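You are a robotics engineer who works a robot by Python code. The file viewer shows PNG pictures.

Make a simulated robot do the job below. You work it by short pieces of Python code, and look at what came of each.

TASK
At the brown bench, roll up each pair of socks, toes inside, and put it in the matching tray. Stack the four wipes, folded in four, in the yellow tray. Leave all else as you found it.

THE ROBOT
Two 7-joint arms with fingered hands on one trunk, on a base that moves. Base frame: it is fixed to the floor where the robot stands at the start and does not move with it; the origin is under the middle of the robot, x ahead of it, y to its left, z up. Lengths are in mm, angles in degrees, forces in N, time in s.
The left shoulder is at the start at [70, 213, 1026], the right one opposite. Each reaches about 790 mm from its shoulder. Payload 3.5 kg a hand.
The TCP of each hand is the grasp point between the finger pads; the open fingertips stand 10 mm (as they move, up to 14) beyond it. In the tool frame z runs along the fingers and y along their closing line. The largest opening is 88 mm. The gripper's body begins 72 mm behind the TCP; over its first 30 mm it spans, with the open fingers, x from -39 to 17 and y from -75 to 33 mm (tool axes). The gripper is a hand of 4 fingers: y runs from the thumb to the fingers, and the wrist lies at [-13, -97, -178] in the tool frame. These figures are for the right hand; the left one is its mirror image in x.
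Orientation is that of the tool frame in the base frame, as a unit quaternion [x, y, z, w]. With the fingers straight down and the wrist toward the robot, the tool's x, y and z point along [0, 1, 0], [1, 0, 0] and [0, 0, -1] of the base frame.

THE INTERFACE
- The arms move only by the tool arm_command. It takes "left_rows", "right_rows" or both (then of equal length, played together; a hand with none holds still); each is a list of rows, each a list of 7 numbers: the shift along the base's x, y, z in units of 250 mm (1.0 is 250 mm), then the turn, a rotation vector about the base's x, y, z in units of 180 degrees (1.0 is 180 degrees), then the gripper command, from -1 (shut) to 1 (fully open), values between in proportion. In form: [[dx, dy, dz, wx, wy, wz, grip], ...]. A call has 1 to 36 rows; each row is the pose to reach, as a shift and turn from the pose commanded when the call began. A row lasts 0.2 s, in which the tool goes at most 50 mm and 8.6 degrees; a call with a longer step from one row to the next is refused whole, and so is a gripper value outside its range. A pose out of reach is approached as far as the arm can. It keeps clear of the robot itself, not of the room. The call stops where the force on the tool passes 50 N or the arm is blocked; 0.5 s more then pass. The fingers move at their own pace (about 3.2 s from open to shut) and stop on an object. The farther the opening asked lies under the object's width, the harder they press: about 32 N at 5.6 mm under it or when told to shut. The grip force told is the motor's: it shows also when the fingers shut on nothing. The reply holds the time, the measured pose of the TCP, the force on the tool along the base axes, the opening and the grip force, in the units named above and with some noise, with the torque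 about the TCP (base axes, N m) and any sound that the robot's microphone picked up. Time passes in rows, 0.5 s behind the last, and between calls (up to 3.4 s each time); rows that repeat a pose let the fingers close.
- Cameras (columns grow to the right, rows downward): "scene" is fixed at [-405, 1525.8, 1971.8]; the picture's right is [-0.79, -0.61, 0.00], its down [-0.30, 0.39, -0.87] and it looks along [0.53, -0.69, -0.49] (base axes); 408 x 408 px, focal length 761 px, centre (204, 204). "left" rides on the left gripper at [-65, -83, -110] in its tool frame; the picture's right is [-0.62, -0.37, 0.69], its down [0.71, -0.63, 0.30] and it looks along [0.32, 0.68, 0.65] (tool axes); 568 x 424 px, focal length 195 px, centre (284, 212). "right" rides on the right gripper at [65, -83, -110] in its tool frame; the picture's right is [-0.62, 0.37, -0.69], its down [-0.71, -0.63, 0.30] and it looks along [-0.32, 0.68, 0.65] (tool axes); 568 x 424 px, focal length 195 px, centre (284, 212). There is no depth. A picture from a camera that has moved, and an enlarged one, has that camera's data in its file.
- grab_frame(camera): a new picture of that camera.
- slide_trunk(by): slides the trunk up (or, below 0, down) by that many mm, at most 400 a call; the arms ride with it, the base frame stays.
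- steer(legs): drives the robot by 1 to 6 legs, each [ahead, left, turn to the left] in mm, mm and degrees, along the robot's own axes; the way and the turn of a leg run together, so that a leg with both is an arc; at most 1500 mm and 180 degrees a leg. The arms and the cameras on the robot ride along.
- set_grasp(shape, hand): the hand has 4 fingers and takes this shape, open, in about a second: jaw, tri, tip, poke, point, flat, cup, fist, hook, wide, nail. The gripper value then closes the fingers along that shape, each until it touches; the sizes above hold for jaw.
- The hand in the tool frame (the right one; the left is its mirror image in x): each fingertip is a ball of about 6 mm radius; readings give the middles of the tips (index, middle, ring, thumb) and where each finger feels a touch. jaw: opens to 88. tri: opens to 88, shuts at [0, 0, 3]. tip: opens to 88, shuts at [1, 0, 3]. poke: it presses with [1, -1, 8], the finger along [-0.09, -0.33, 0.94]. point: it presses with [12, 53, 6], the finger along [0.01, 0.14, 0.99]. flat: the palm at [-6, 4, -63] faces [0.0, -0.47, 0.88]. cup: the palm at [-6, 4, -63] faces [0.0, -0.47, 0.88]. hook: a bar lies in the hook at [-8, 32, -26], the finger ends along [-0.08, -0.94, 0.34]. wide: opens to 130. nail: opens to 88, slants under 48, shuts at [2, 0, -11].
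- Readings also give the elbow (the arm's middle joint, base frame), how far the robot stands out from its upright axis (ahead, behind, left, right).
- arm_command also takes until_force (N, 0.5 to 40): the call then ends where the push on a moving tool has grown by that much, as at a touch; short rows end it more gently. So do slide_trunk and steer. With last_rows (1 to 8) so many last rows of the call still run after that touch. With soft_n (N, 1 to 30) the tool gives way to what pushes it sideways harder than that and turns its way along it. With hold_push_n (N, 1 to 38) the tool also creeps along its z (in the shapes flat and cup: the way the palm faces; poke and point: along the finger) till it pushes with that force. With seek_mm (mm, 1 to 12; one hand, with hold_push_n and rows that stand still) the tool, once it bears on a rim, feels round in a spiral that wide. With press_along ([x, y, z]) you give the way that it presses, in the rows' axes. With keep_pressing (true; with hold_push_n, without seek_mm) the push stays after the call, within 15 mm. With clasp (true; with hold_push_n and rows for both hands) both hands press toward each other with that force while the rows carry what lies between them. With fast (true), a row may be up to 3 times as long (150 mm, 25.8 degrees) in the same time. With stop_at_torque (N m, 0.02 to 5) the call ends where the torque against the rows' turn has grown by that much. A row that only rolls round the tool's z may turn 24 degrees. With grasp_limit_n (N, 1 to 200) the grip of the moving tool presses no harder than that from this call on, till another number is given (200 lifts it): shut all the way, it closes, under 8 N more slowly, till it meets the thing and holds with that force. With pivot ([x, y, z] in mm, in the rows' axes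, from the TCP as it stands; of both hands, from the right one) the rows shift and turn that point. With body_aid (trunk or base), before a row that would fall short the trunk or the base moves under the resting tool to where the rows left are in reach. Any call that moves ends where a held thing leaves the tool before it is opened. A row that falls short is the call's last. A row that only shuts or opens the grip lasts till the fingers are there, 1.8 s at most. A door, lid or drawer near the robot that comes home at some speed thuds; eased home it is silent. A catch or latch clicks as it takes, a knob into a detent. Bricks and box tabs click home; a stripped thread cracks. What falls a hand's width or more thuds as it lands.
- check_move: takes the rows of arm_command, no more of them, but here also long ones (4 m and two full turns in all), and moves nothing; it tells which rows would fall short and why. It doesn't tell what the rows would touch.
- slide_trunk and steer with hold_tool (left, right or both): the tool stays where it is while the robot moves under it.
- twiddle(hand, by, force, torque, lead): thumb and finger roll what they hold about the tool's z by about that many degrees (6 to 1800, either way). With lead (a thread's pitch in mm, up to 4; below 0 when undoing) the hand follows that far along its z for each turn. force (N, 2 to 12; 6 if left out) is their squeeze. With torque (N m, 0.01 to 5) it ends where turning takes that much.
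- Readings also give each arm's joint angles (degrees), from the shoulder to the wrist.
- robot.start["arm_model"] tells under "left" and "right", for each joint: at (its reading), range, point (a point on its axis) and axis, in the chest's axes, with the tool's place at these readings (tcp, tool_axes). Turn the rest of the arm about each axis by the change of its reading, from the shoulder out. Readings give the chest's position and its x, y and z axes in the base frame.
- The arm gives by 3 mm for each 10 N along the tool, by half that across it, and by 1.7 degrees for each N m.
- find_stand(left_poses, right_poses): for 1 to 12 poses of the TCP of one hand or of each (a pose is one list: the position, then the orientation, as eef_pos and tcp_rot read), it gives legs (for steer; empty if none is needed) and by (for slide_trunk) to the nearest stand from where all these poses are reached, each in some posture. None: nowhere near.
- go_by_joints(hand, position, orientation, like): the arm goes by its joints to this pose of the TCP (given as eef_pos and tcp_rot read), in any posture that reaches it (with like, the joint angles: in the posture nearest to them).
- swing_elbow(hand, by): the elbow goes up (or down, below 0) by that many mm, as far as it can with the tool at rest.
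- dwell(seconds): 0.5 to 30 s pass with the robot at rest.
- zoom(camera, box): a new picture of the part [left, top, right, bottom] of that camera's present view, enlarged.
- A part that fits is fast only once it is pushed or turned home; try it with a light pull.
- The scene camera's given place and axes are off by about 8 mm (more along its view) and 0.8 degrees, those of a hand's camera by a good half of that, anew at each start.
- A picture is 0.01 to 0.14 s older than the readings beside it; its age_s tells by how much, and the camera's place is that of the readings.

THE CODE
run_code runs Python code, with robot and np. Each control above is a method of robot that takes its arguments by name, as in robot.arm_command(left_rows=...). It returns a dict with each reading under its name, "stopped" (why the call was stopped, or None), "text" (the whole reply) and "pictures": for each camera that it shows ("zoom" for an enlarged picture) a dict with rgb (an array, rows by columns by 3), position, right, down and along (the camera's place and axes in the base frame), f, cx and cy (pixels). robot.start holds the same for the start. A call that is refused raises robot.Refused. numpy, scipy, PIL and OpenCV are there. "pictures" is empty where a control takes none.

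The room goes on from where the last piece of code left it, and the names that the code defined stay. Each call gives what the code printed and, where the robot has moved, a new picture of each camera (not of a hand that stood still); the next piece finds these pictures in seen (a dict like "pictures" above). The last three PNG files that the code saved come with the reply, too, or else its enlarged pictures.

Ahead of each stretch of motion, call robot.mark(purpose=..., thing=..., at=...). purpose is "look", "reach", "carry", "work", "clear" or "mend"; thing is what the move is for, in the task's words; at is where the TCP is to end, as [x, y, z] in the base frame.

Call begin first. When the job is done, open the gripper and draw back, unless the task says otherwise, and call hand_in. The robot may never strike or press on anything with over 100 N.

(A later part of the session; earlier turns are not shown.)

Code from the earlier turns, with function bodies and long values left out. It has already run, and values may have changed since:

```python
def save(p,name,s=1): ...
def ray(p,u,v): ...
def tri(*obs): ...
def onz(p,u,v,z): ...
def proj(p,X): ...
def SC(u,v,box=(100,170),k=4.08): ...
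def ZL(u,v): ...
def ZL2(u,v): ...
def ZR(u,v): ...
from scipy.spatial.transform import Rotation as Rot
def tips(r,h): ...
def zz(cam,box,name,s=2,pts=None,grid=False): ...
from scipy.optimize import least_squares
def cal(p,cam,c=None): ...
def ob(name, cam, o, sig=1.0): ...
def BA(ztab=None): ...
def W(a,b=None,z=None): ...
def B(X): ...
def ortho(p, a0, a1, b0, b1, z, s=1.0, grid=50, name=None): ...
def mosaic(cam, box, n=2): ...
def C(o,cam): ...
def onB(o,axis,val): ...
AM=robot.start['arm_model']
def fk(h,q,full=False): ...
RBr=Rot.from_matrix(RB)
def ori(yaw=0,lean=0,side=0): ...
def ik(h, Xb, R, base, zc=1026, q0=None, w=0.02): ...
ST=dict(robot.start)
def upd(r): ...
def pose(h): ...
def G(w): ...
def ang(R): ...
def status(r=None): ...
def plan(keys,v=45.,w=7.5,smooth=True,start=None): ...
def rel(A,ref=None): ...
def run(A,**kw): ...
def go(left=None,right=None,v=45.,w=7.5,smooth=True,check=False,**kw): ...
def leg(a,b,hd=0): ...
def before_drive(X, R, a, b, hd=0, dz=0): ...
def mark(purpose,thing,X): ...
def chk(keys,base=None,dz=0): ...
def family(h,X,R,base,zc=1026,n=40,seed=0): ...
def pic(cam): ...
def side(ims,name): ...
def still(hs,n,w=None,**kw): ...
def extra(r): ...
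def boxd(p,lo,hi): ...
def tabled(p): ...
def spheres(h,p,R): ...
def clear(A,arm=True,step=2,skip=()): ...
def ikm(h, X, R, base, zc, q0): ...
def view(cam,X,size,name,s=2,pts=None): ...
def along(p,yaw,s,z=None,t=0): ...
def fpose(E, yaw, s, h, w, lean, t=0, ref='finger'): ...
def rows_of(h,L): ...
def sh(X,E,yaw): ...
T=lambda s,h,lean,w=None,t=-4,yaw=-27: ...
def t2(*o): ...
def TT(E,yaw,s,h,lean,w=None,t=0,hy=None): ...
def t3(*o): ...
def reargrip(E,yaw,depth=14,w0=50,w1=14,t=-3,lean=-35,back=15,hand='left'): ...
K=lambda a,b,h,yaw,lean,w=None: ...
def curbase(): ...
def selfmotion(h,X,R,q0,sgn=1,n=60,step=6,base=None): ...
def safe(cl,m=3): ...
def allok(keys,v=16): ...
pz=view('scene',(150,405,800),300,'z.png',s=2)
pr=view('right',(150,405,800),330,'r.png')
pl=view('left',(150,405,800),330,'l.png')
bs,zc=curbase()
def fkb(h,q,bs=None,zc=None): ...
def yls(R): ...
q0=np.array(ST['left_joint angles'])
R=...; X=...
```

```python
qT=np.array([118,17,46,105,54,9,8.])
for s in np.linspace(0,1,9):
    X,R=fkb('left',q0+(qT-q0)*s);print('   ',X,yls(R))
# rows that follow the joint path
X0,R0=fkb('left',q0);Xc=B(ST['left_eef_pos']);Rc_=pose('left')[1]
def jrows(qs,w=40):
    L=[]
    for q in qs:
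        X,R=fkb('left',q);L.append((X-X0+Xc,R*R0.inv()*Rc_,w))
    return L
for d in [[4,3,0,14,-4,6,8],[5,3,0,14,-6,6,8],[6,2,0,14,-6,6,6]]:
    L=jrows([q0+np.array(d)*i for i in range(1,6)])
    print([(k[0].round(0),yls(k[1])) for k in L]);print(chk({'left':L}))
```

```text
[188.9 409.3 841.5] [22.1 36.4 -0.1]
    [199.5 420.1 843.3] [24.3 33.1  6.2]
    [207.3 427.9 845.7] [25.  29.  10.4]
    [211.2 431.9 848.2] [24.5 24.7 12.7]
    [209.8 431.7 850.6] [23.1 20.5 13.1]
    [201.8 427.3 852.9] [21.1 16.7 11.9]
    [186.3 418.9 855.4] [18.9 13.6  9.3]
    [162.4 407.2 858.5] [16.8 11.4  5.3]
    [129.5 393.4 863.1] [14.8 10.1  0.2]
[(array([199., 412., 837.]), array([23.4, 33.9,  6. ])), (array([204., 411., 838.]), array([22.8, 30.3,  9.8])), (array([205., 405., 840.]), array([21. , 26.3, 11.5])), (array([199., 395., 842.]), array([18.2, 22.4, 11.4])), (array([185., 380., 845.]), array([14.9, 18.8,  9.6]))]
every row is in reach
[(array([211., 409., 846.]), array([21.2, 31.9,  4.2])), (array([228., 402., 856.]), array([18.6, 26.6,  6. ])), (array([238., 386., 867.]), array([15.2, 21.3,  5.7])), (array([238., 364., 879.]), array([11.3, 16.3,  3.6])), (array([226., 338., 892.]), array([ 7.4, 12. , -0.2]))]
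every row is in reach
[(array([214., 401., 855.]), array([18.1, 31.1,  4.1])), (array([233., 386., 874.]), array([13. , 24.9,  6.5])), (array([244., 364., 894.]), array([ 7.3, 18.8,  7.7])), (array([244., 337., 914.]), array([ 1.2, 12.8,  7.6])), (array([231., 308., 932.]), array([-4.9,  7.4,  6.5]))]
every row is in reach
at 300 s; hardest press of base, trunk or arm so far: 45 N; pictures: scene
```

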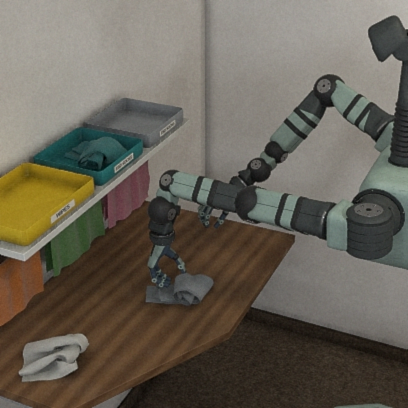

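```python
E=(108,390);yg=10
Lx=jrows([q0+(qT-q0)*s for s in (0.125,0.25,0.375,0.5,0.625,0.75,0.875)],44)
Lx=[(k[0]+np.array([0,0,min(6,2*i)]),k[1],40+4*i) for i,k in enumerate(Lx)]
Lx+=[((128,394,862),ori(14,3),68),((108,390,852),ori(12,-8),70),((104,388,838),ori(10,-19),70)]
pre=[fpose(E,yg,-18,22,70,-27,0,'thumb')]
print(pre[0][0])
Lx+=pre
A=rows_of('left',Lx)
print(chk({'left':Lx}),clear(A))
for k in Lx:
    R=k[1];p=W(k[0]);th=B(p+R.apply([0,-(k[2]/2+6.3),2]));fi=B(p+R.apply([9,(k[2]/2+6.3),2]));print(np.round(k[0]),'thumb',th.round(),'fing',fi.round())
F=(191,416)
f1=[K(130,393,30,12,-22,0),K(146,398,47,17,-10,0),K(172,408,56,22,8,0)]
f2=[K(200,421,56,26,28,0),K(228,435,48,28,46,0),K(248,445,34,28,60,0),K(285,464,36,28,60,30),K(288,465,70,26,40,40)]
print(chk({'left':Lx+f1}))
q=qT
for k in Lx[-2:]+f1:
    q,e,pts=ik('left',k[0],k[1],bs,zc,q);print(q,e)
for ba in (-260,-240,-225):
    print(ba);qq=q
    for k in f1[-1:]+f2:
        qq,e,pts=ik('left',k[0],k[1],(ba,262,0),zc,qq);print(qq,e,pts[4].round(),pts[3].round())
```

```text
(np.float64(125.17169684708136), np.float64(393.0278334586869), np.float64(826.4228272118083))
left hand would fall short: row 4, 5, 6, 7, 8, 9, 10, 11 (row 4: joint 4, 5 at its end (1 is at the shoulder); short by 4.0 mm and 4.0 degrees; another posture of the arm reaches the last pose; with body_aid the robot looks for a place from which the rows are in reach) {'left': {'IKerr': (110.5, 7)}}
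[201. 421. 839.] thumb [180. 412. 852.] fing [217. 438. 824.]
[209. 429. 844.] thumb [186. 418. 856.] fing [227. 448. 830.]
[213. 433. 848.] thumb [187. 421. 859.] fing [234. 453. 835.]
[212. 432. 852.] thumb [183. 421. 862.] fing [236. 453. 841.]
[204. 428. 855.] thumb [172. 416. 863.] fing [231. 449. 845.]
[188. 420. 857.] thumb [154. 408. 864.] fing [218. 440. 848.]
[164. 408. 860.] thumb [128. 397. 866.] fing [197. 428. 852.]
[128 394 862] thumb [ 89. 384. 862.] fing [165. 412. 858.]
[108 390 852] thumb [ 68. 382. 844.] fing [146. 407. 856.]
[104 388 838] thumb [ 66. 381. 823.] fing [142. 404. 850.]
[125. 393. 826.] thumb [ 90. 387. 806.] fing [161. 408. 843.]
left hand would fall short: row 4, 5, 6, 7, 8, 9, 10, 11, 12, 13, 14 (row 4: joint 4, 5 at its end (1 is at the shoulder); short by 4.0 mm and 4.0 degrees; another posture of the arm reaches the last pose; with body_aid the robot looks for a place from which the rows are in reach)
[110.  -1.  38. 121.  75.  50.  50.] 0.0
[105.  -9.  30. 115.  81.  55.  63.] 0.0
[107.  -6.  31. 113.  69.  51.  51.] 0.0
[114.   3.  35. 109.  55.  34.  30.] 0.0
[115.  10.  37.  94.  48.   6.  12.] 0.0
-260
[122.  12.  39. 124.  54.  19.  34.] 0.0 [  91.  375. 1098.] [  70.  518. 1268.]
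[119.  21.  38. 105.  47.  -9.  14.] 0.0 [ 172.  424. 1110.] [  67.  562. 1252.]
[111.  18.  34.  79.  44. -37.   1.] 0.0 [ 245.  459. 1088.] [  85.  551. 1214.]
[100.   9.  22.  52.  35. -67.  -3.] 0.0 [ 293.  479. 1042.] [ 104.  512. 1156.]
[ 90.   5.  12.  28.  22. -83.   4.] 0.0 [ 315.  500. 1028.] [ 105.  496. 1104.]
[114.   9.  16.  68.  25. -47.   6.] 0.0 [ 271.  478. 1104.] [  88.  513. 1227.]
-240
[123.  11.  39. 129.  55.  21.  39.] 0.0 [  93.  372. 1097.] [  89.  512. 1272.]
[121.  21.  37. 110.  47.  -6.  17.] 0.0 [ 175.  425. 1111.] [  83.  567. 1258.]
[113.  20.  34.  86.  43. -34.   3.] 0.0 [ 248.  462. 1090.] [  99.  563. 1223.]
[103.  13.  26.  61.  38. -60.  -3.] 0.0 [ 298.  482. 1047.] [ 119.  528. 1172.]
[ 96.   8.  17.  42.  31. -74.  -3.] 0.0 [ 324.  496. 1038.] [ 125.  507. 1138.]
[116.  13.  22.  75.  33. -41.   3.] 0.0 [ 277.  476. 1108.] [ 102.  531. 1236.]
-225
[123.   9.  39. 132.  56.  22.  43.] 0.0 [  94.  370. 1097.] [ 104.  506. 1275.]
[122.  22.  37. 114.  46.  -5.  19.] 0.0 [ 177.  426. 1112.] [  95.  569. 1262.]
[115.  22.  34.  91.  43. -31.   5.] 0.0 [ 250.  465. 1091.] [ 109.  570. 1229.]
[105.  15.  27.  67.  38. -56.  -3.] 0.0 [ 302.  485. 1050.] [ 130.  541. 1182.]
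[100.  10.  20.  51.  34. -68.  -4.] 0.0 [ 329.  496. 1043.] [ 138.  519. 1155.]
[118.  15.  24.  80.  35. -38.   2.] 0.0 [ 280.  477. 1111.] [ 112.  542. 1242.]
at 300 s; hardest press of base, trunk or arm so far: 45 N; pictures: scene
```

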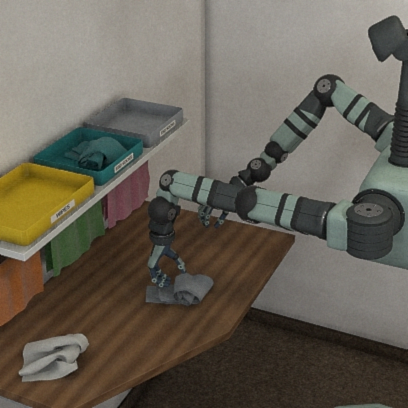

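```python
tail=[((150,394,862),ori(14,8,2),62),((126,392,860),ori(13,0),68),((108,390,852),ori(12,-9),70),((106,389,838),ori(10,-19),70)]+pre
for d in [[4.5,3,0,14,-4,6,8],[4.6,3.3,0,15,-4,7,9],[5,3.5,0,16,-5,7,9],[5,4,0,16,-4,7,9],[5.5,4,0,18,-5,8,10]]:
    L=jrows([q0+np.array(d)*i for i in range(1,6)])
    L=[(k[0],k[1],40+4*i) for i,k in enumerate(L)]
    print([(k[0].round(0).tolist(),yls(k[1]).tolist()) for k in L]);print(chk({'left':L+tail}))
```

```text
[([202.0, 412.0, 842.0], [23.2, 33.5, 5.8]), ([209.0, 411.0, 847.0], [22.6, 29.4, 9.3]), ([212.0, 405.0, 853.0], [20.7, 24.9, 10.9]), ([209.0, 395.0, 860.0], [18.0, 20.5, 10.7]), ([197.0, 381.0, 867.0], [14.7, 16.4, 9.0])]
every row is in reach
[([201.0, 415.0, 840.0], [24.3, 33.1, 6.8]), ([208.0, 416.0, 844.0], [24.3, 28.3, 10.9]), ([211.0, 411.0, 850.0], [22.6, 23.0, 12.4]), ([207.0, 401.0, 856.0], [19.9, 17.9, 11.6]), ([194.0, 386.0, 863.0], [16.6, 13.2, 9.0])]
every row is in reach
[([204.0, 413.0, 841.0], [22.9, 32.7, 6.3]), ([213.0, 410.0, 846.0], [21.4, 27.8, 9.6]), ([214.0, 400.0, 852.0], [18.5, 22.7, 10.4]), ([206.0, 383.0, 859.0], [14.7, 17.9, 8.8]), ([186.0, 362.0, 867.0], [10.6, 13.7, 5.3])]
every row is in reach
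[([201.0, 419.0, 841.0], [24.3, 33.3, 7.0]), ([207.0, 423.0, 847.0], [24.2, 28.7, 11.1]), ([207.0, 421.0, 853.0], [22.5, 23.7, 12.6]), ([199.0, 414.0, 861.0], [19.6, 18.8, 11.8]), ([182.0, 401.0, 869.0], [16.0, 14.4, 9.0])]
every row is in reach
[([203.0, 415.0, 840.0], [23.4, 32.5, 7.5]), ([209.0, 413.0, 846.0], [21.9, 27.1, 11.3]), ([207.0, 403.0, 852.0], [18.6, 21.4, 12.0]), ([193.0, 387.0, 859.0], [14.3, 16.1, 9.9]), ([163.0, 366.0, 868.0], [9.7, 11.8, 5.4])]
every row is in reach
at 300 s; hardest press of base, trunk or arm so far: 45 N; pictures: scene
```

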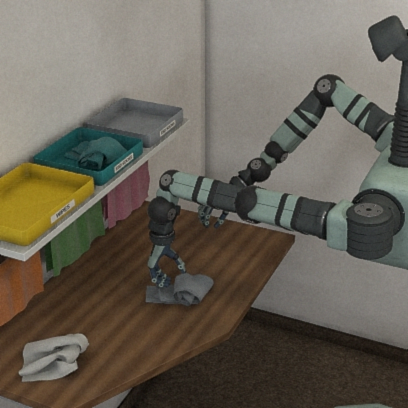

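```python
d=np.array([5,4,0,16,-4,7,9])
L=jrows([q0+d*i for i in range(1,6)]);L=[(k[0],k[1],40+5*i) for i,k in enumerate(L)]
tail=[((160,396,868),ori(14,9,5),66),((140,393,864),ori(13,2,2),70),((128,392,858),ori(12,-5),70),((122,392,850),ori(11,-12),70),((121,392,839),ori(10,-20),70)]+pre
c=chk({'left':L+tail});print(c)
if c=='every row is in reach':
    mark('reach','grey pair of socks',pre[0][0])
    r=run(rows_of('left',L+tail));status()
    pz=view('scene',(150,405,800),300,'z.png',s=2)
    pr=view('right',(150,405,800),330,'r.png')
    pl=view('left',(150,405,800),330,'l.png')
```

```text
every row is in reach
left [125.4 391.9 826.9] yaw/lean/side [  9.7 -27.1   0.3] w 71.3 gf 0.0 F [-0.4, -0.5, -0.5] q [104, -8, 32, 116, 84, 56, 64] elbow [ -23.2  421.7 1178. ]
right [184.8 195.6 873.1] yaw/lean/side [ 50.1 -20.1   0.1] w 19.3 gf 0.1 F [0.3, 1.7, 0.7] q [114, 27, 26, 100, -18, 6, -69] elbow [ -53.8  -72.4 1216.9]
t 303.8 base [-379.5  262.2] 0.1 chest z 1129.8 stopped None
at 304 s; hardest press of base, trunk or arm so far: 45 N; pictures: scene, left, z.png, r.png, l.png
```

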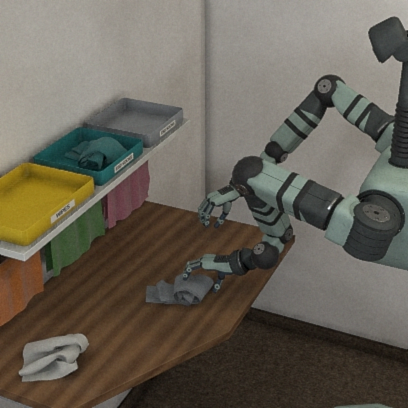

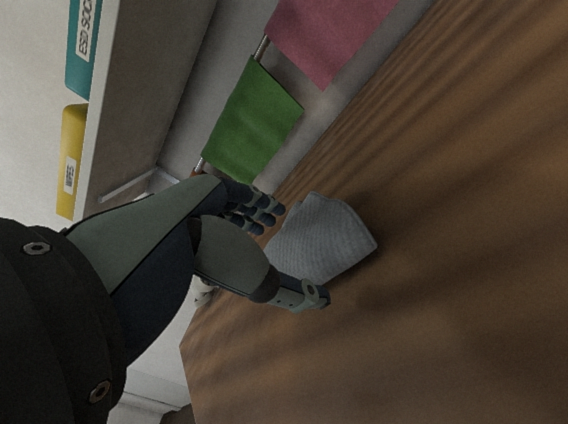

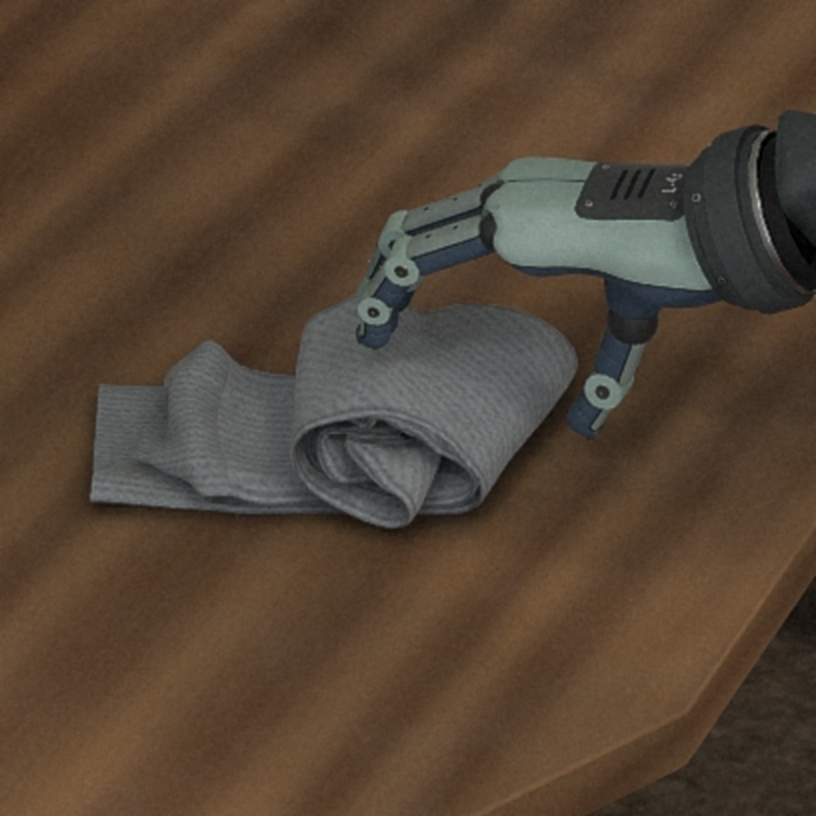

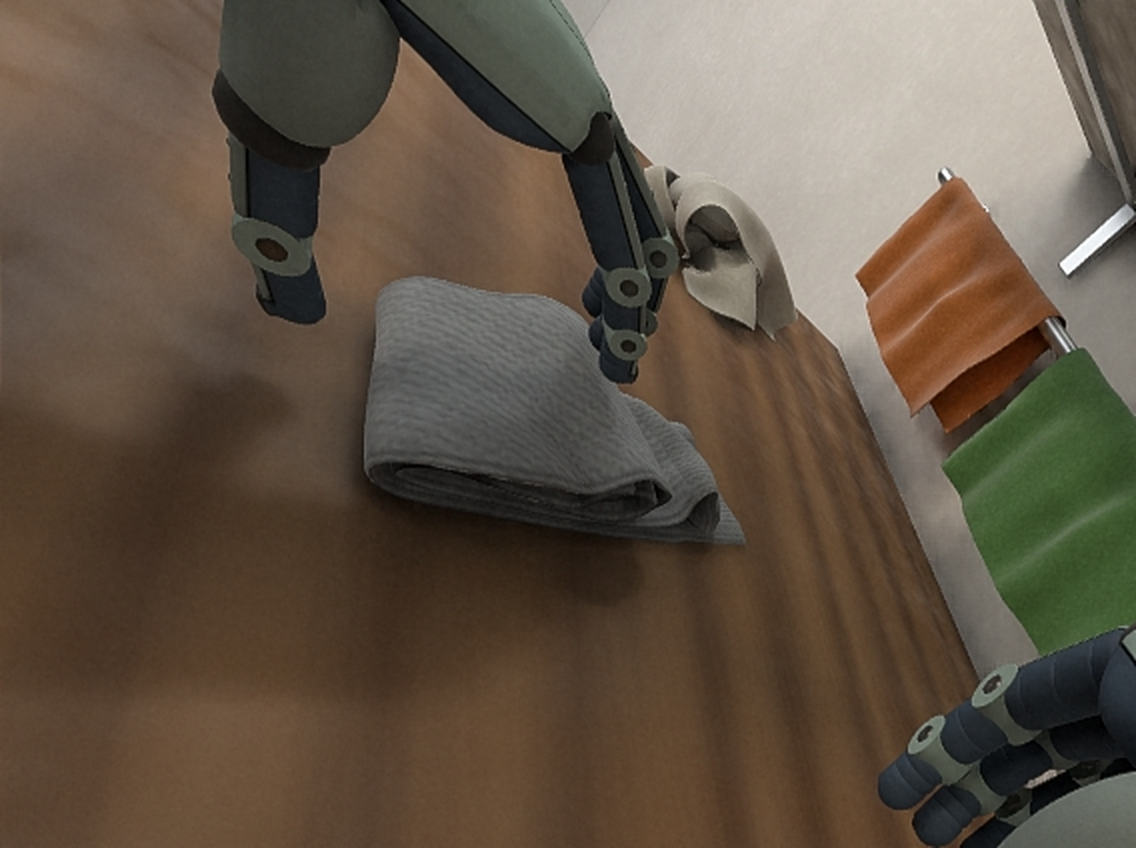

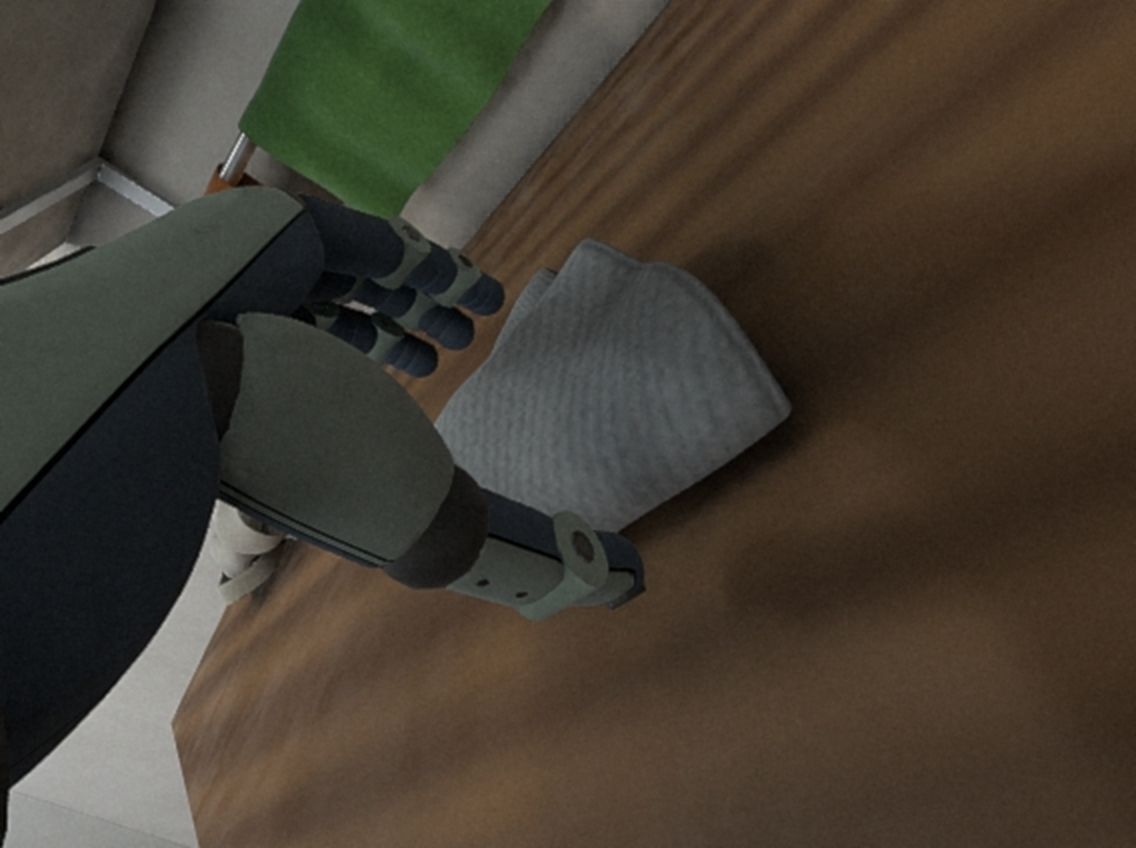

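```python
def rg_rows(E,yaw,depth,w0,w1,t,lean,back=15):
    pre=[fpose(E,yaw,-back-1,14,w0,lean,t,'thumb'),fpose(E,yaw,-back,5.5,w0,lean,t,'thumb')]
    n=int(np.ceil((w0-w1)/5))
    L=[fpose(E,yaw,-back+(back+depth)*i/n,5.0,w0+(w1-w0)*i/n,lean,t,'thumb') for i in range(1,n+1)]
    return pre+L+[(L[-1][0],L[-1][1],0)]*2
Lg=rg_rows(E,10,18,70,20,0,-27)
for k in Lg[::3]: print(np.round(k[0]),k[2])
f1=[K(136,394,30,12,-20,0),K(150,399,46,17,-8,0),K(175,409,55,22,9,0)]
print(chk({'left':Lg+f1}))
print(clear(rows_of('left',Lg)))
```

```text
[127. 393. 818.] 70
[130. 394. 807.] 60.0
[133. 394. 804.] 45.0
[137. 395. 800.] 30.0
[139. 395. 798.] 0
every row is in reach
{'left': {}}
at 304 s; hardest press of base, trunk or arm so far: 45 N; pictures: scene
```

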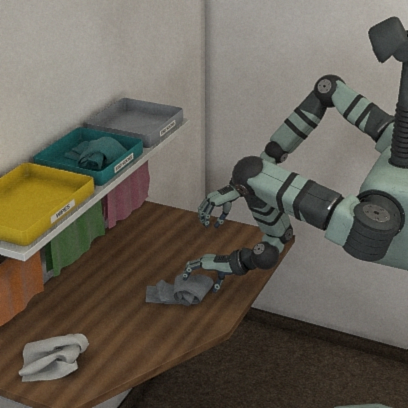

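```python
mark('reach','grey pair of socks',Lg[-1][0])
r=run(rows_of('left',Lg),grasp_limit_n=8);status();print(tips(ST,'left'))
pz=view('scene',(150,405,800),300,'z.png',s=2)
pr=view('right',(150,405,800),330,'r.png')
```

```text
left [138.7 395.3 800.4] yaw/lean/side [  9.5 -27.4   0.4] w 17.5 gf 8.2 F [0.3, -0.5, 5.0] q [102, -10, 26, 109, 75, 57, 59] elbow [ -24.   410.6 1164.9]
right [184.5 195.4 873.2] yaw/lean/side [ 50.1 -20.1   0.1] w 19.3 gf 0.0 F [0.1, 1.5, 0.9] q [114, 27, 26, 100, -18, 6, -70] elbow [ -52.5  -71.8 1217.9]
t 307.3 base [-379.5  262.2] 0.1 chest z 1132.1 stopped None
[[651.91681976 254.80157808 804.52205799]
 [646.94601451 268.54777611 805.25221889]
 [639.63795917 281.20076125 804.87235835]
 [633.04786507 250.75261831 797.21394787]]
at 308 s; hardest press of base, trunk or arm so far: 45 N; pictures: scene, left, z.png, r.png
```

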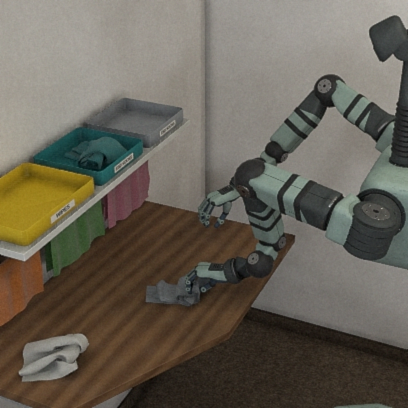

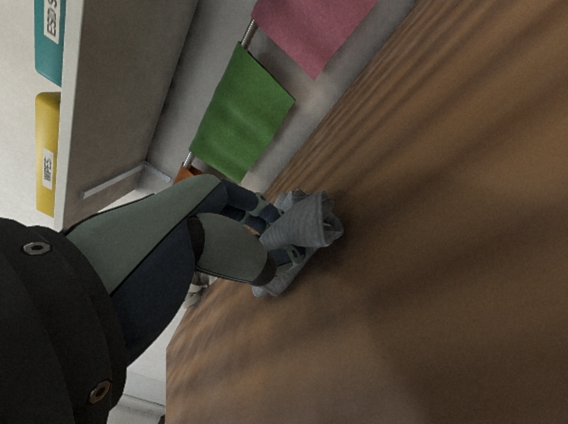

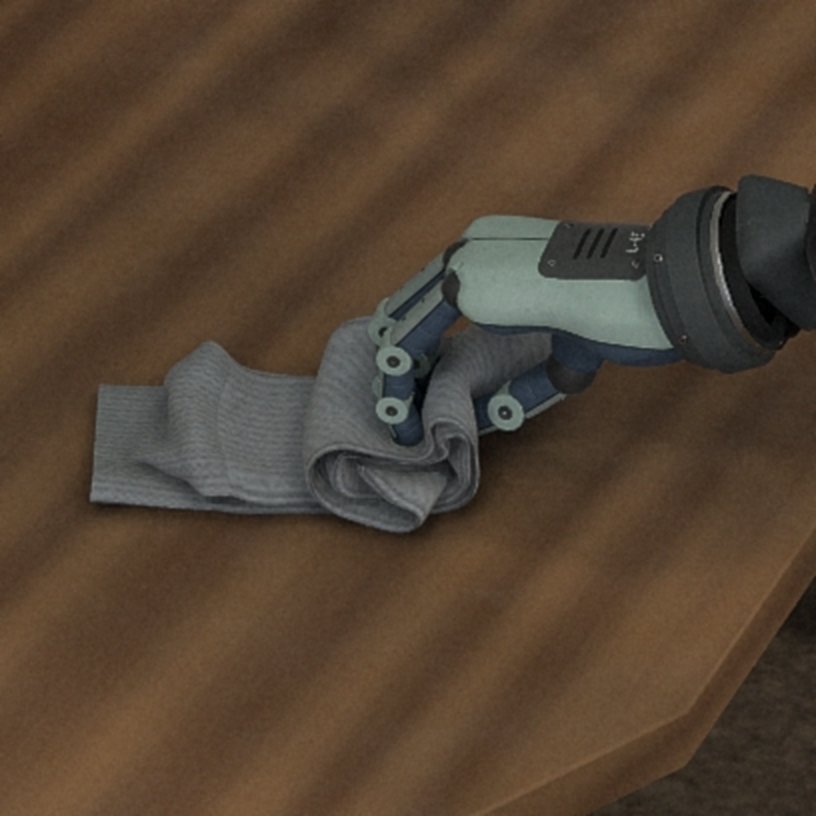

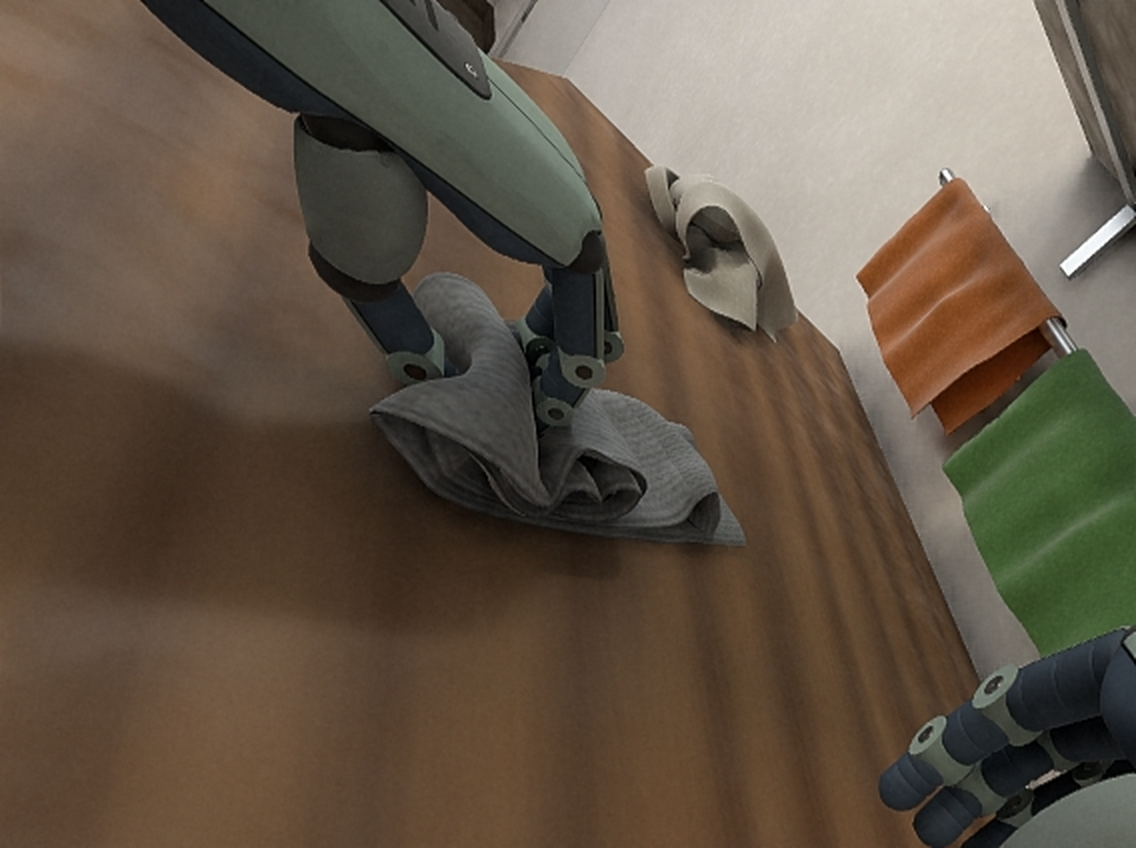

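```python
f1=[K(141,396,30,12,-20,0),K(153,400,45,17,-8,0),K(177,410,53,22,9,0)]
if allok({'left':f1},v=12):
    mark('work','grey pair of socks',(245,444,817))
    go(left=f1,v=12);status()
    pz=view('scene',(190,420,810),300,'z.png',s=2)
    pr=view('right',(190,420,810),330,'r.png')
```

```text
left [176.4 410.4 832.9] yaw/lean/side [22.3  9.6 -0.3] w 12.8 gf 7.8 F [-0.1, -0.9, -0.3] q [117, 8, 32, 93, 42, 2, 14] elbow [ -37.7  500.1 1246. ]
right [184.9 196.1 873. ] yaw/lean/side [ 50.1 -20.1   0.1] w 19.3 gf 0.1 F [0.1, 1.3, 0.6] q [114, 27, 26, 100, -18, 7, -70] elbow [ -52.8  -72.9 1218.2]
t 309.6 base [-379.5  262.2] 0.1 chest z 1132.1 stopped None
at 311 s; hardest press of base, trunk or arm so far: 45 N; pictures: scene, left, z.png, r.png
```

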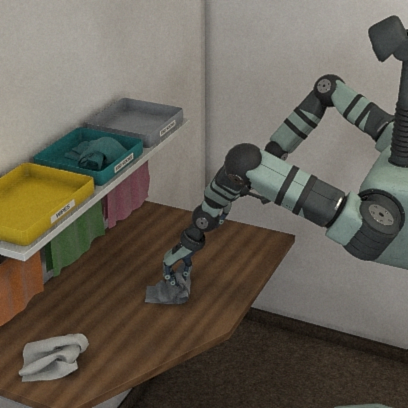

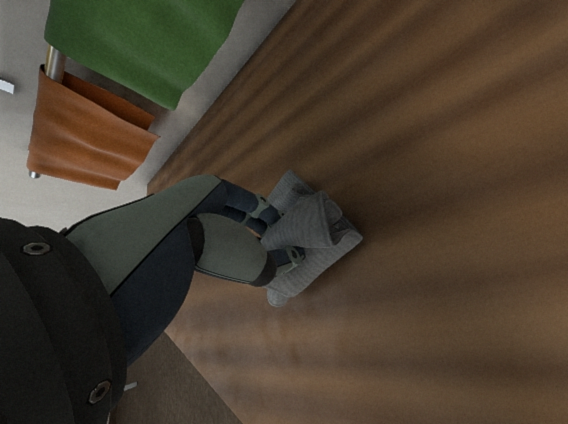

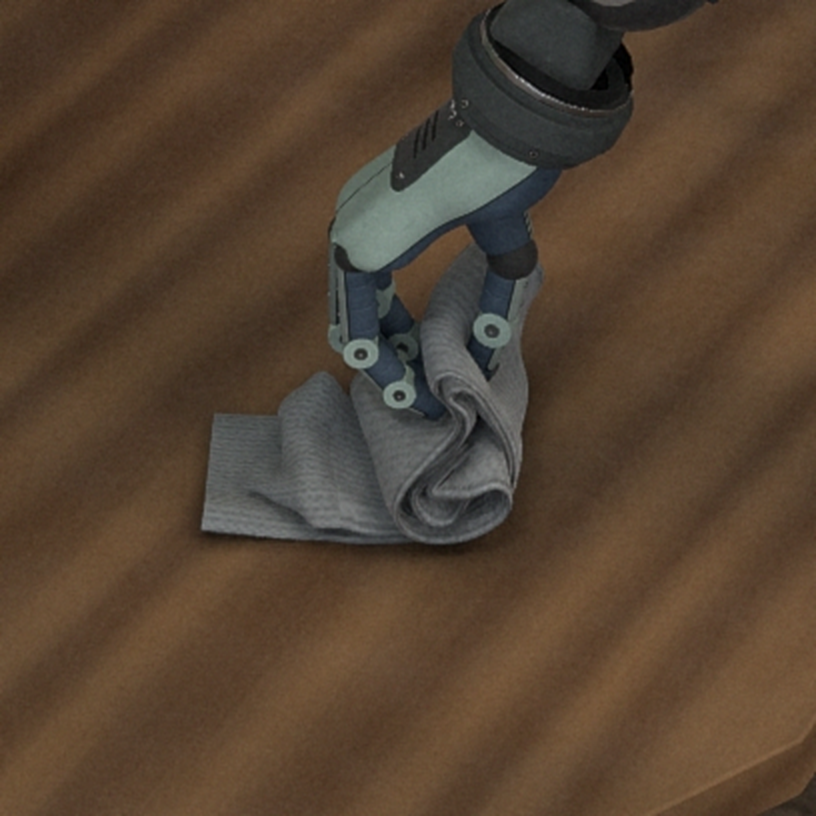

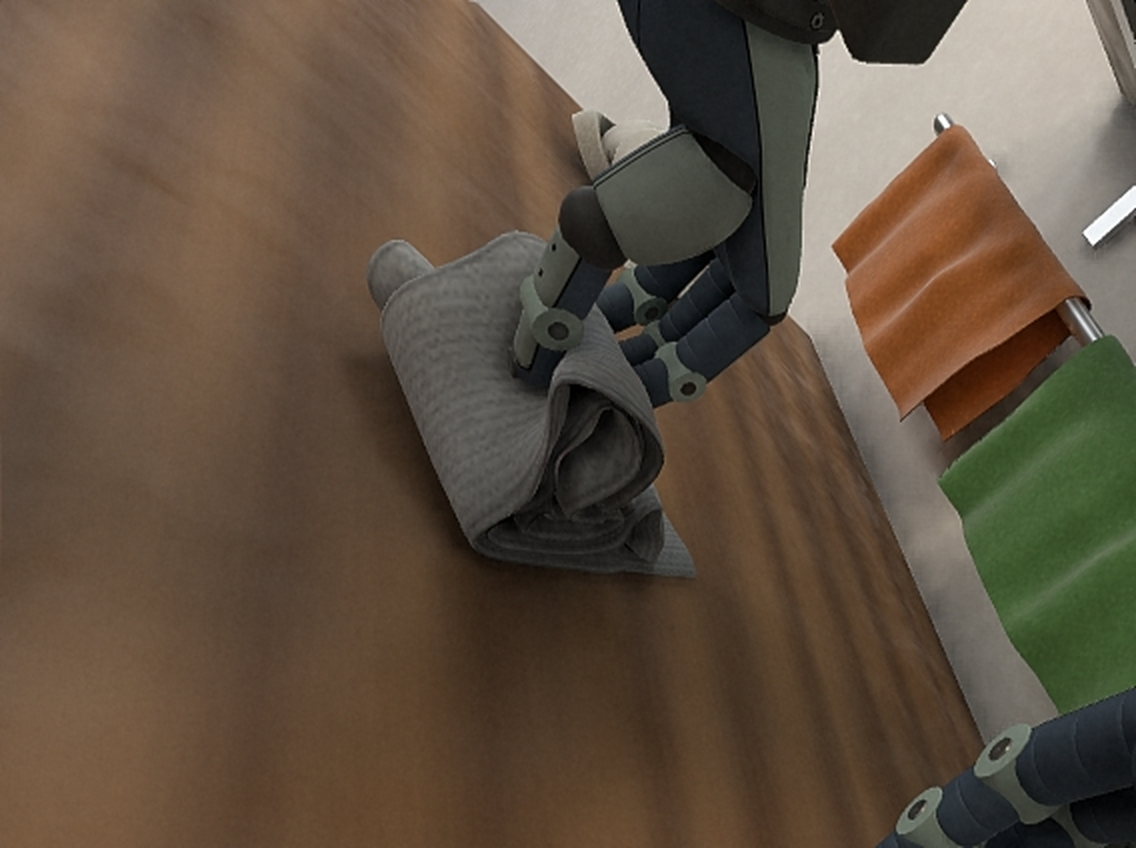

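```python
f2=[K(203,423,54,26,27,0),K(228,436,47,28,45,0),K(246,445,35,28,58,0)]
f3=[K(250,447,34,28,58,30),K(275,460,36,28,56,36),K(282,464,52,27,36,44),K(270,457,74,26,10,70)]
q=ST['left_joint angles']
for ba in (-255,-240):
    qq=q
    for k in f1[-1:]+f2+f3:
        qq,e,pts=ik('left',k[0],k[1],(ba,262,0),zc,qq);print(qq,e,pts[4].round(),pts[3].round())
mark('work','grey pair of socks',(246,445,818))
r=upd(robot.steer(legs=[leg(-248,262,0)],hold_tool='left'));status();extra(r)
print(chk({'left':f2+f3}));A=plan({'left':f2+f3},v=12);print(clear(A))
pz=view('scene',(210,430,810),300,'z.png',s=2)
pr=view('right',(210,430,810),330,'r.png')
```

```text
[124.   9.  34. 124.  47.  17.  34.] 0.0 [  98.  379. 1096.] [  71.  503. 1280.]
[122.  17.  32. 107.  41.  -9.  17.] 0.0 [ 171.  425. 1108.] [  70.  547. 1266.]
[114.  17.  29.  83.  37. -36.   6.] 0.0 [ 240.  462. 1088.] [  87.  546. 1227.]
[103.  11.  22.  60.  32. -61.   1.] 0.0 [ 286.  482. 1050.] [ 105.  521. 1174.]
[103.  11.  22.  58.  31. -62.   1.] 0.0 [ 290.  483. 1048.] [ 106.  519. 1170.]
[100.   8.  18.  48.  29. -67.   0.] 0.0 [ 304.  490. 1047.] [ 109.  510. 1155.]
[115.  12.  21.  76.  30. -36.   6.] 0.0 [ 259.  472. 1094.] [  91.  526. 1230.]
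[127.   9.  22. 104.  35.   2.  20.] 0.0 [ 179.  426. 1114.] [  66.  512. 1287.]
[125.   8.  34. 127.  48.  19.  37.] 0.0 [ 100.  377. 1096.] [  85.  499. 1283.]
[123.  18.  32. 111.  41.  -7.  19.] 0.0 [ 173.  426. 1109.] [  82.  550. 1270.]
[116.  18.  29.  88.  37. -34.   7.] 0.0 [ 243.  464. 1089.] [  98.  554. 1233.]
[106.  13.  24.  66.  33. -57.   1.] 0.0 [ 290.  484. 1053.] [ 116.  532. 1186.]
[105.  13.  23.  64.  33. -58.   1.] 0.0 [ 293.  485. 1051.] [ 117.  530. 1182.]
[103.  11.  20.  56.  31. -62.  -0.] 0.0 [ 308.  491. 1051.] [ 121.  520. 1170.]
[116.  14.  22.  81.  32. -33.   6.] 0.0 [ 262.  473. 1096.] [ 101.  536. 1237.]
[127.  11.  23. 108.  37.   4.  21.] 0.0 [ 182.  426. 1115.] [  78.  520. 1290.]
left [176.2 411.6 833.9] yaw/lean/side [22.8  9.4  0.2] w 12.8 gf 7.7 F [0.0, -0.6, -0.5] q [124, 9, 35, 126, 49, 18, 36] elbow [  77.1  506.9 1277.9]
right [316.4 195.9 873.4] yaw/lean/side [ 50.1 -20.1   0.1] w 19.3 gf 0.1 F [0.4, 1.5, 0.6] q [114, 27, 26, 100, -18, 7, -70] elbow [  79.  -72. 1218.]
t 315.1 base [-249.4  261.4] 0.5 chest z 1131.1 stopped None
hardest press of base, trunk or arm so far: 45 N | stops so far: 1
every row is in reach
{'left': {'shelf': (-1, 'j5', 9), 'trays': (11, 'j5', 11)}}
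at 315 s; hardest press of base, trunk or arm so far: 45 N; pictures: scene, right, z.png, r.png
```

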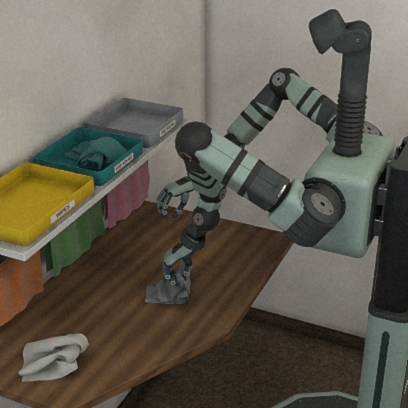

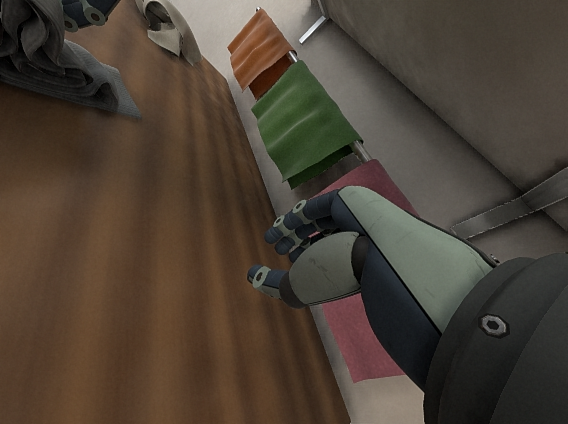

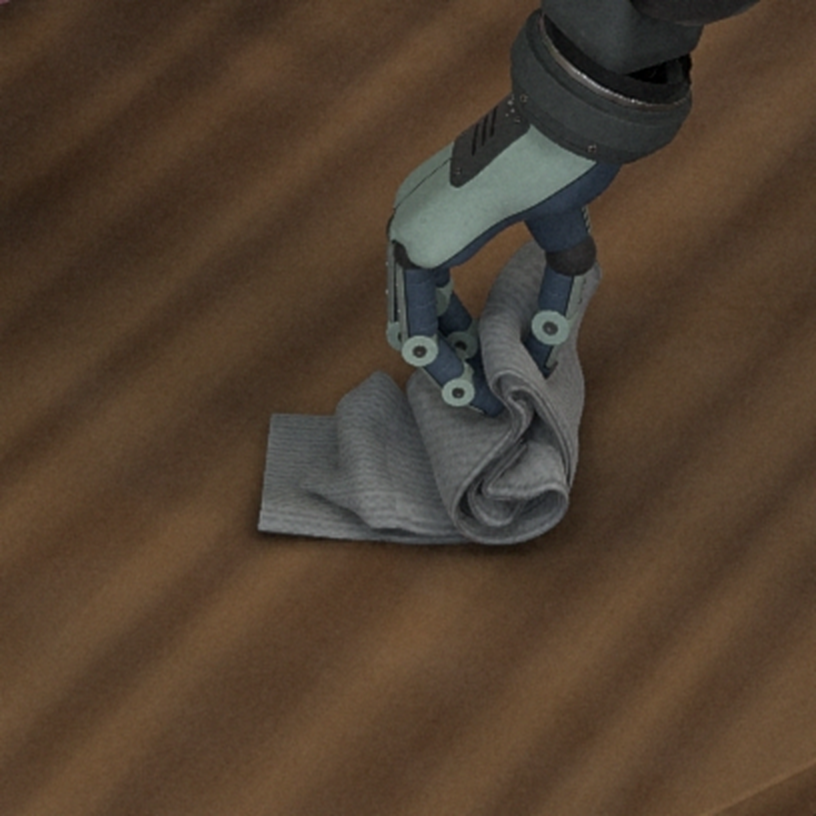

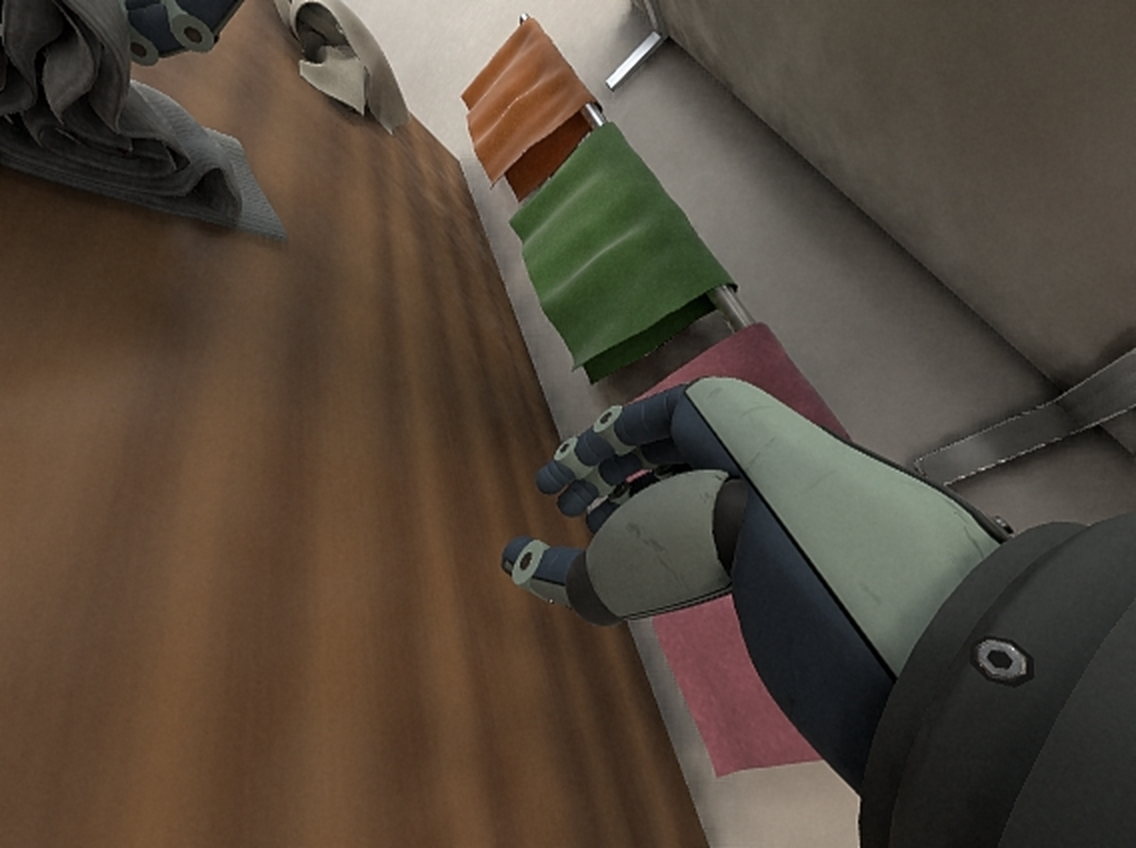

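```python
f2=[K(203,423,53,26,27,0),K(226,435,46,28,44,0),K(243,444,35,28,57,0)]
if allok({'left':f2},v=12):
    mark('work','grey pair of socks',f2[-1][0])
    go(left=f2,v=12);status()
    pz=view('scene',(220,435,810),300,'z.png',s=2)
    pr=view('right',(230,430,810),400,'r.png')
    pl=view('left',(230,430,810),330,'l.png')
```

```text
left [243.3 444.7 818.3] yaw/lean/side [27.8 57.  -0.2] w 12.8 gf 8.1 F [0.2, -1.3, -0.8] q [106, 14, 26, 66, 37, -55, -2] elbow [ 107.1  534.  1185. ]
right [316.5 196.  873.4] yaw/lean/side [ 50.1 -20.1   0.1] w 19.3 gf 0.2 F [0.0, 1.5, 0.6] q [114, 27, 26, 100, -18, 7, -70] elbow [  78.7  -73.  1218. ]
t 317.3 base [-249.4  261.4] 0.5 chest z 1131.2 stopped None
at 319 s; hardest press of base, trunk or arm so far: 45 N; pictures: scene, left, z.png, r.png, l.png
```

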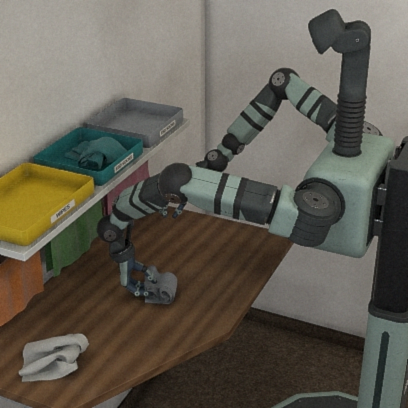

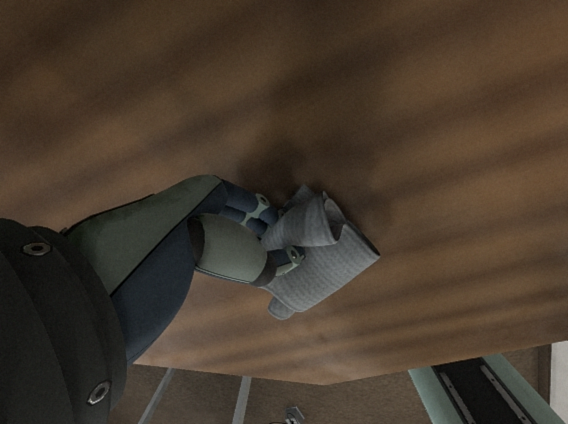

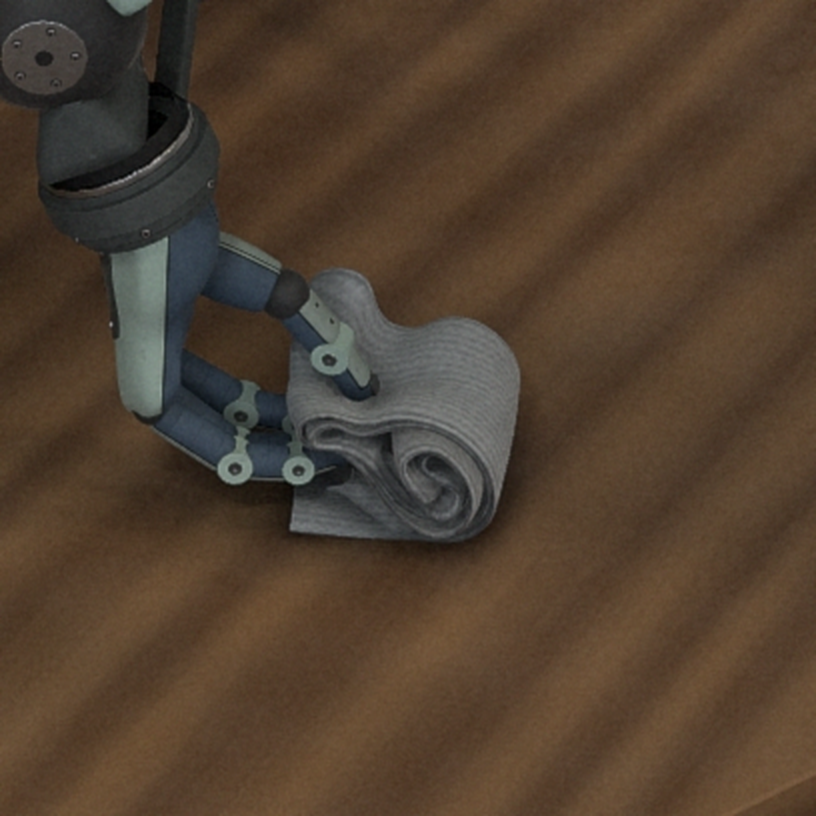

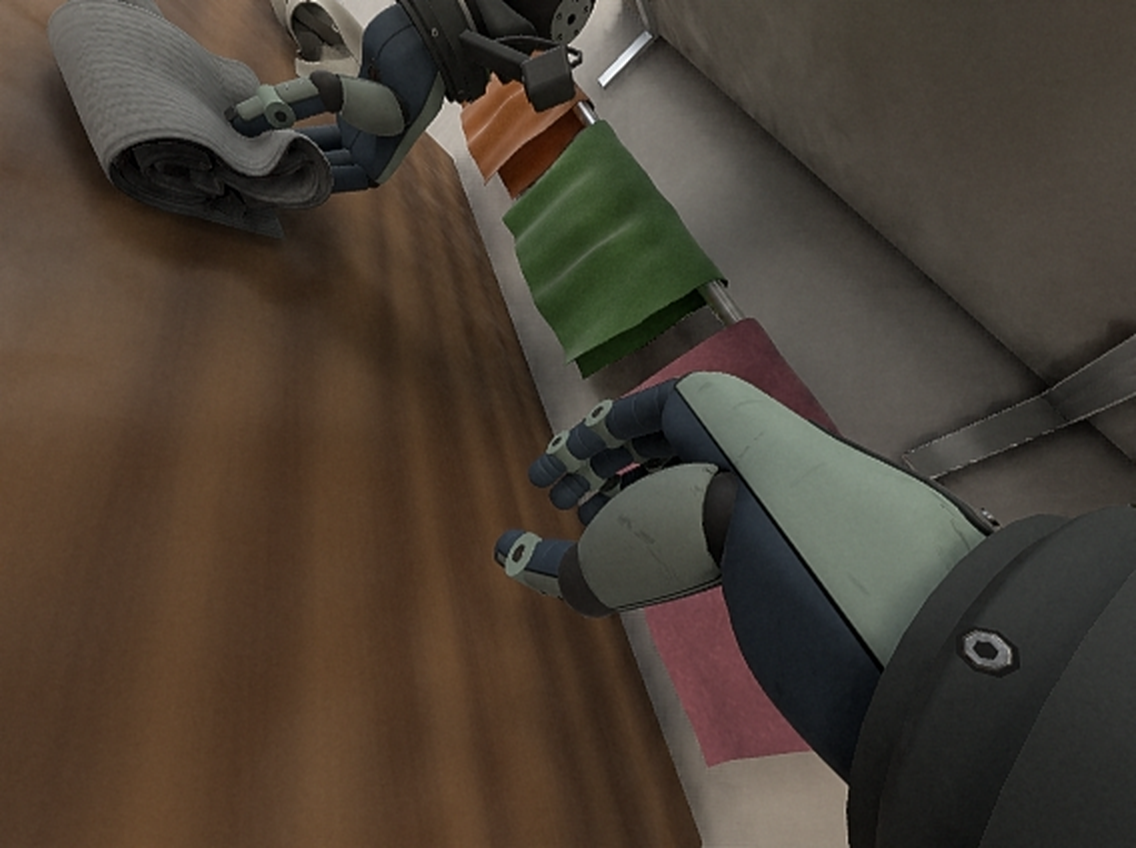

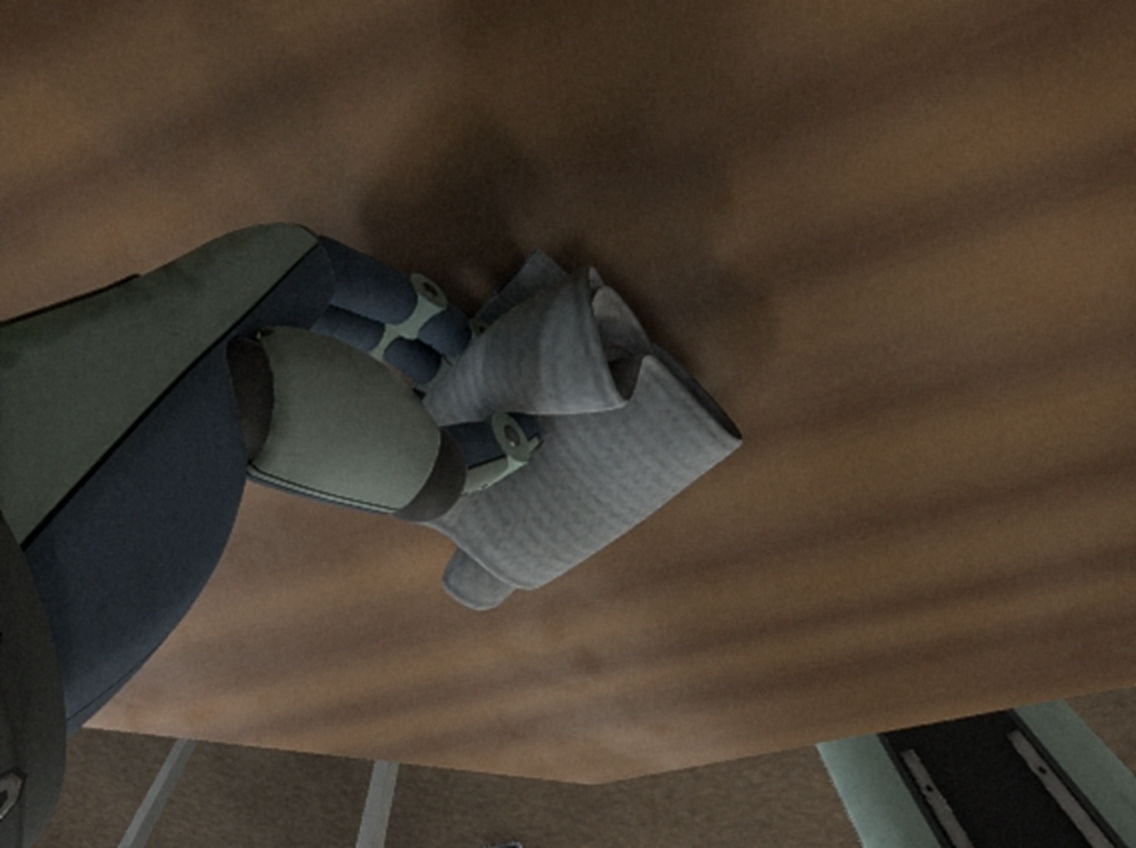

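```python
f3=[K(245,445,34,28,55,30),K(266,456,32,28,45,40),K(274,460,40,28,29,56),K(264,455,56,28,12,76),K(238,441,68,28,-2,88)]
A=plan({'left':f3},v=[2,9,7,9,12]);print(len(A['left']),clear(A,step=1),chk({'left':f3}))
if safe(clear(A,step=1)):
    mark('reach','grey pair of socks',f3[-1][0])
    run(A);status()
    pz=view('scene',(220,435,810),300,'z.png',s=2)
    pr=view('right',(230,430,810),400,'r.png')
    pl=view('left',(230,430,810),330,'l.png')
```

```text
11 {'left': {'shelf': (3, 'j5', 2), 'trays': (21, 'j5', 2)}} every row is in reach
at 319 s; hardest press of base, trunk or arm so far: 45 N; pictures: scene
```

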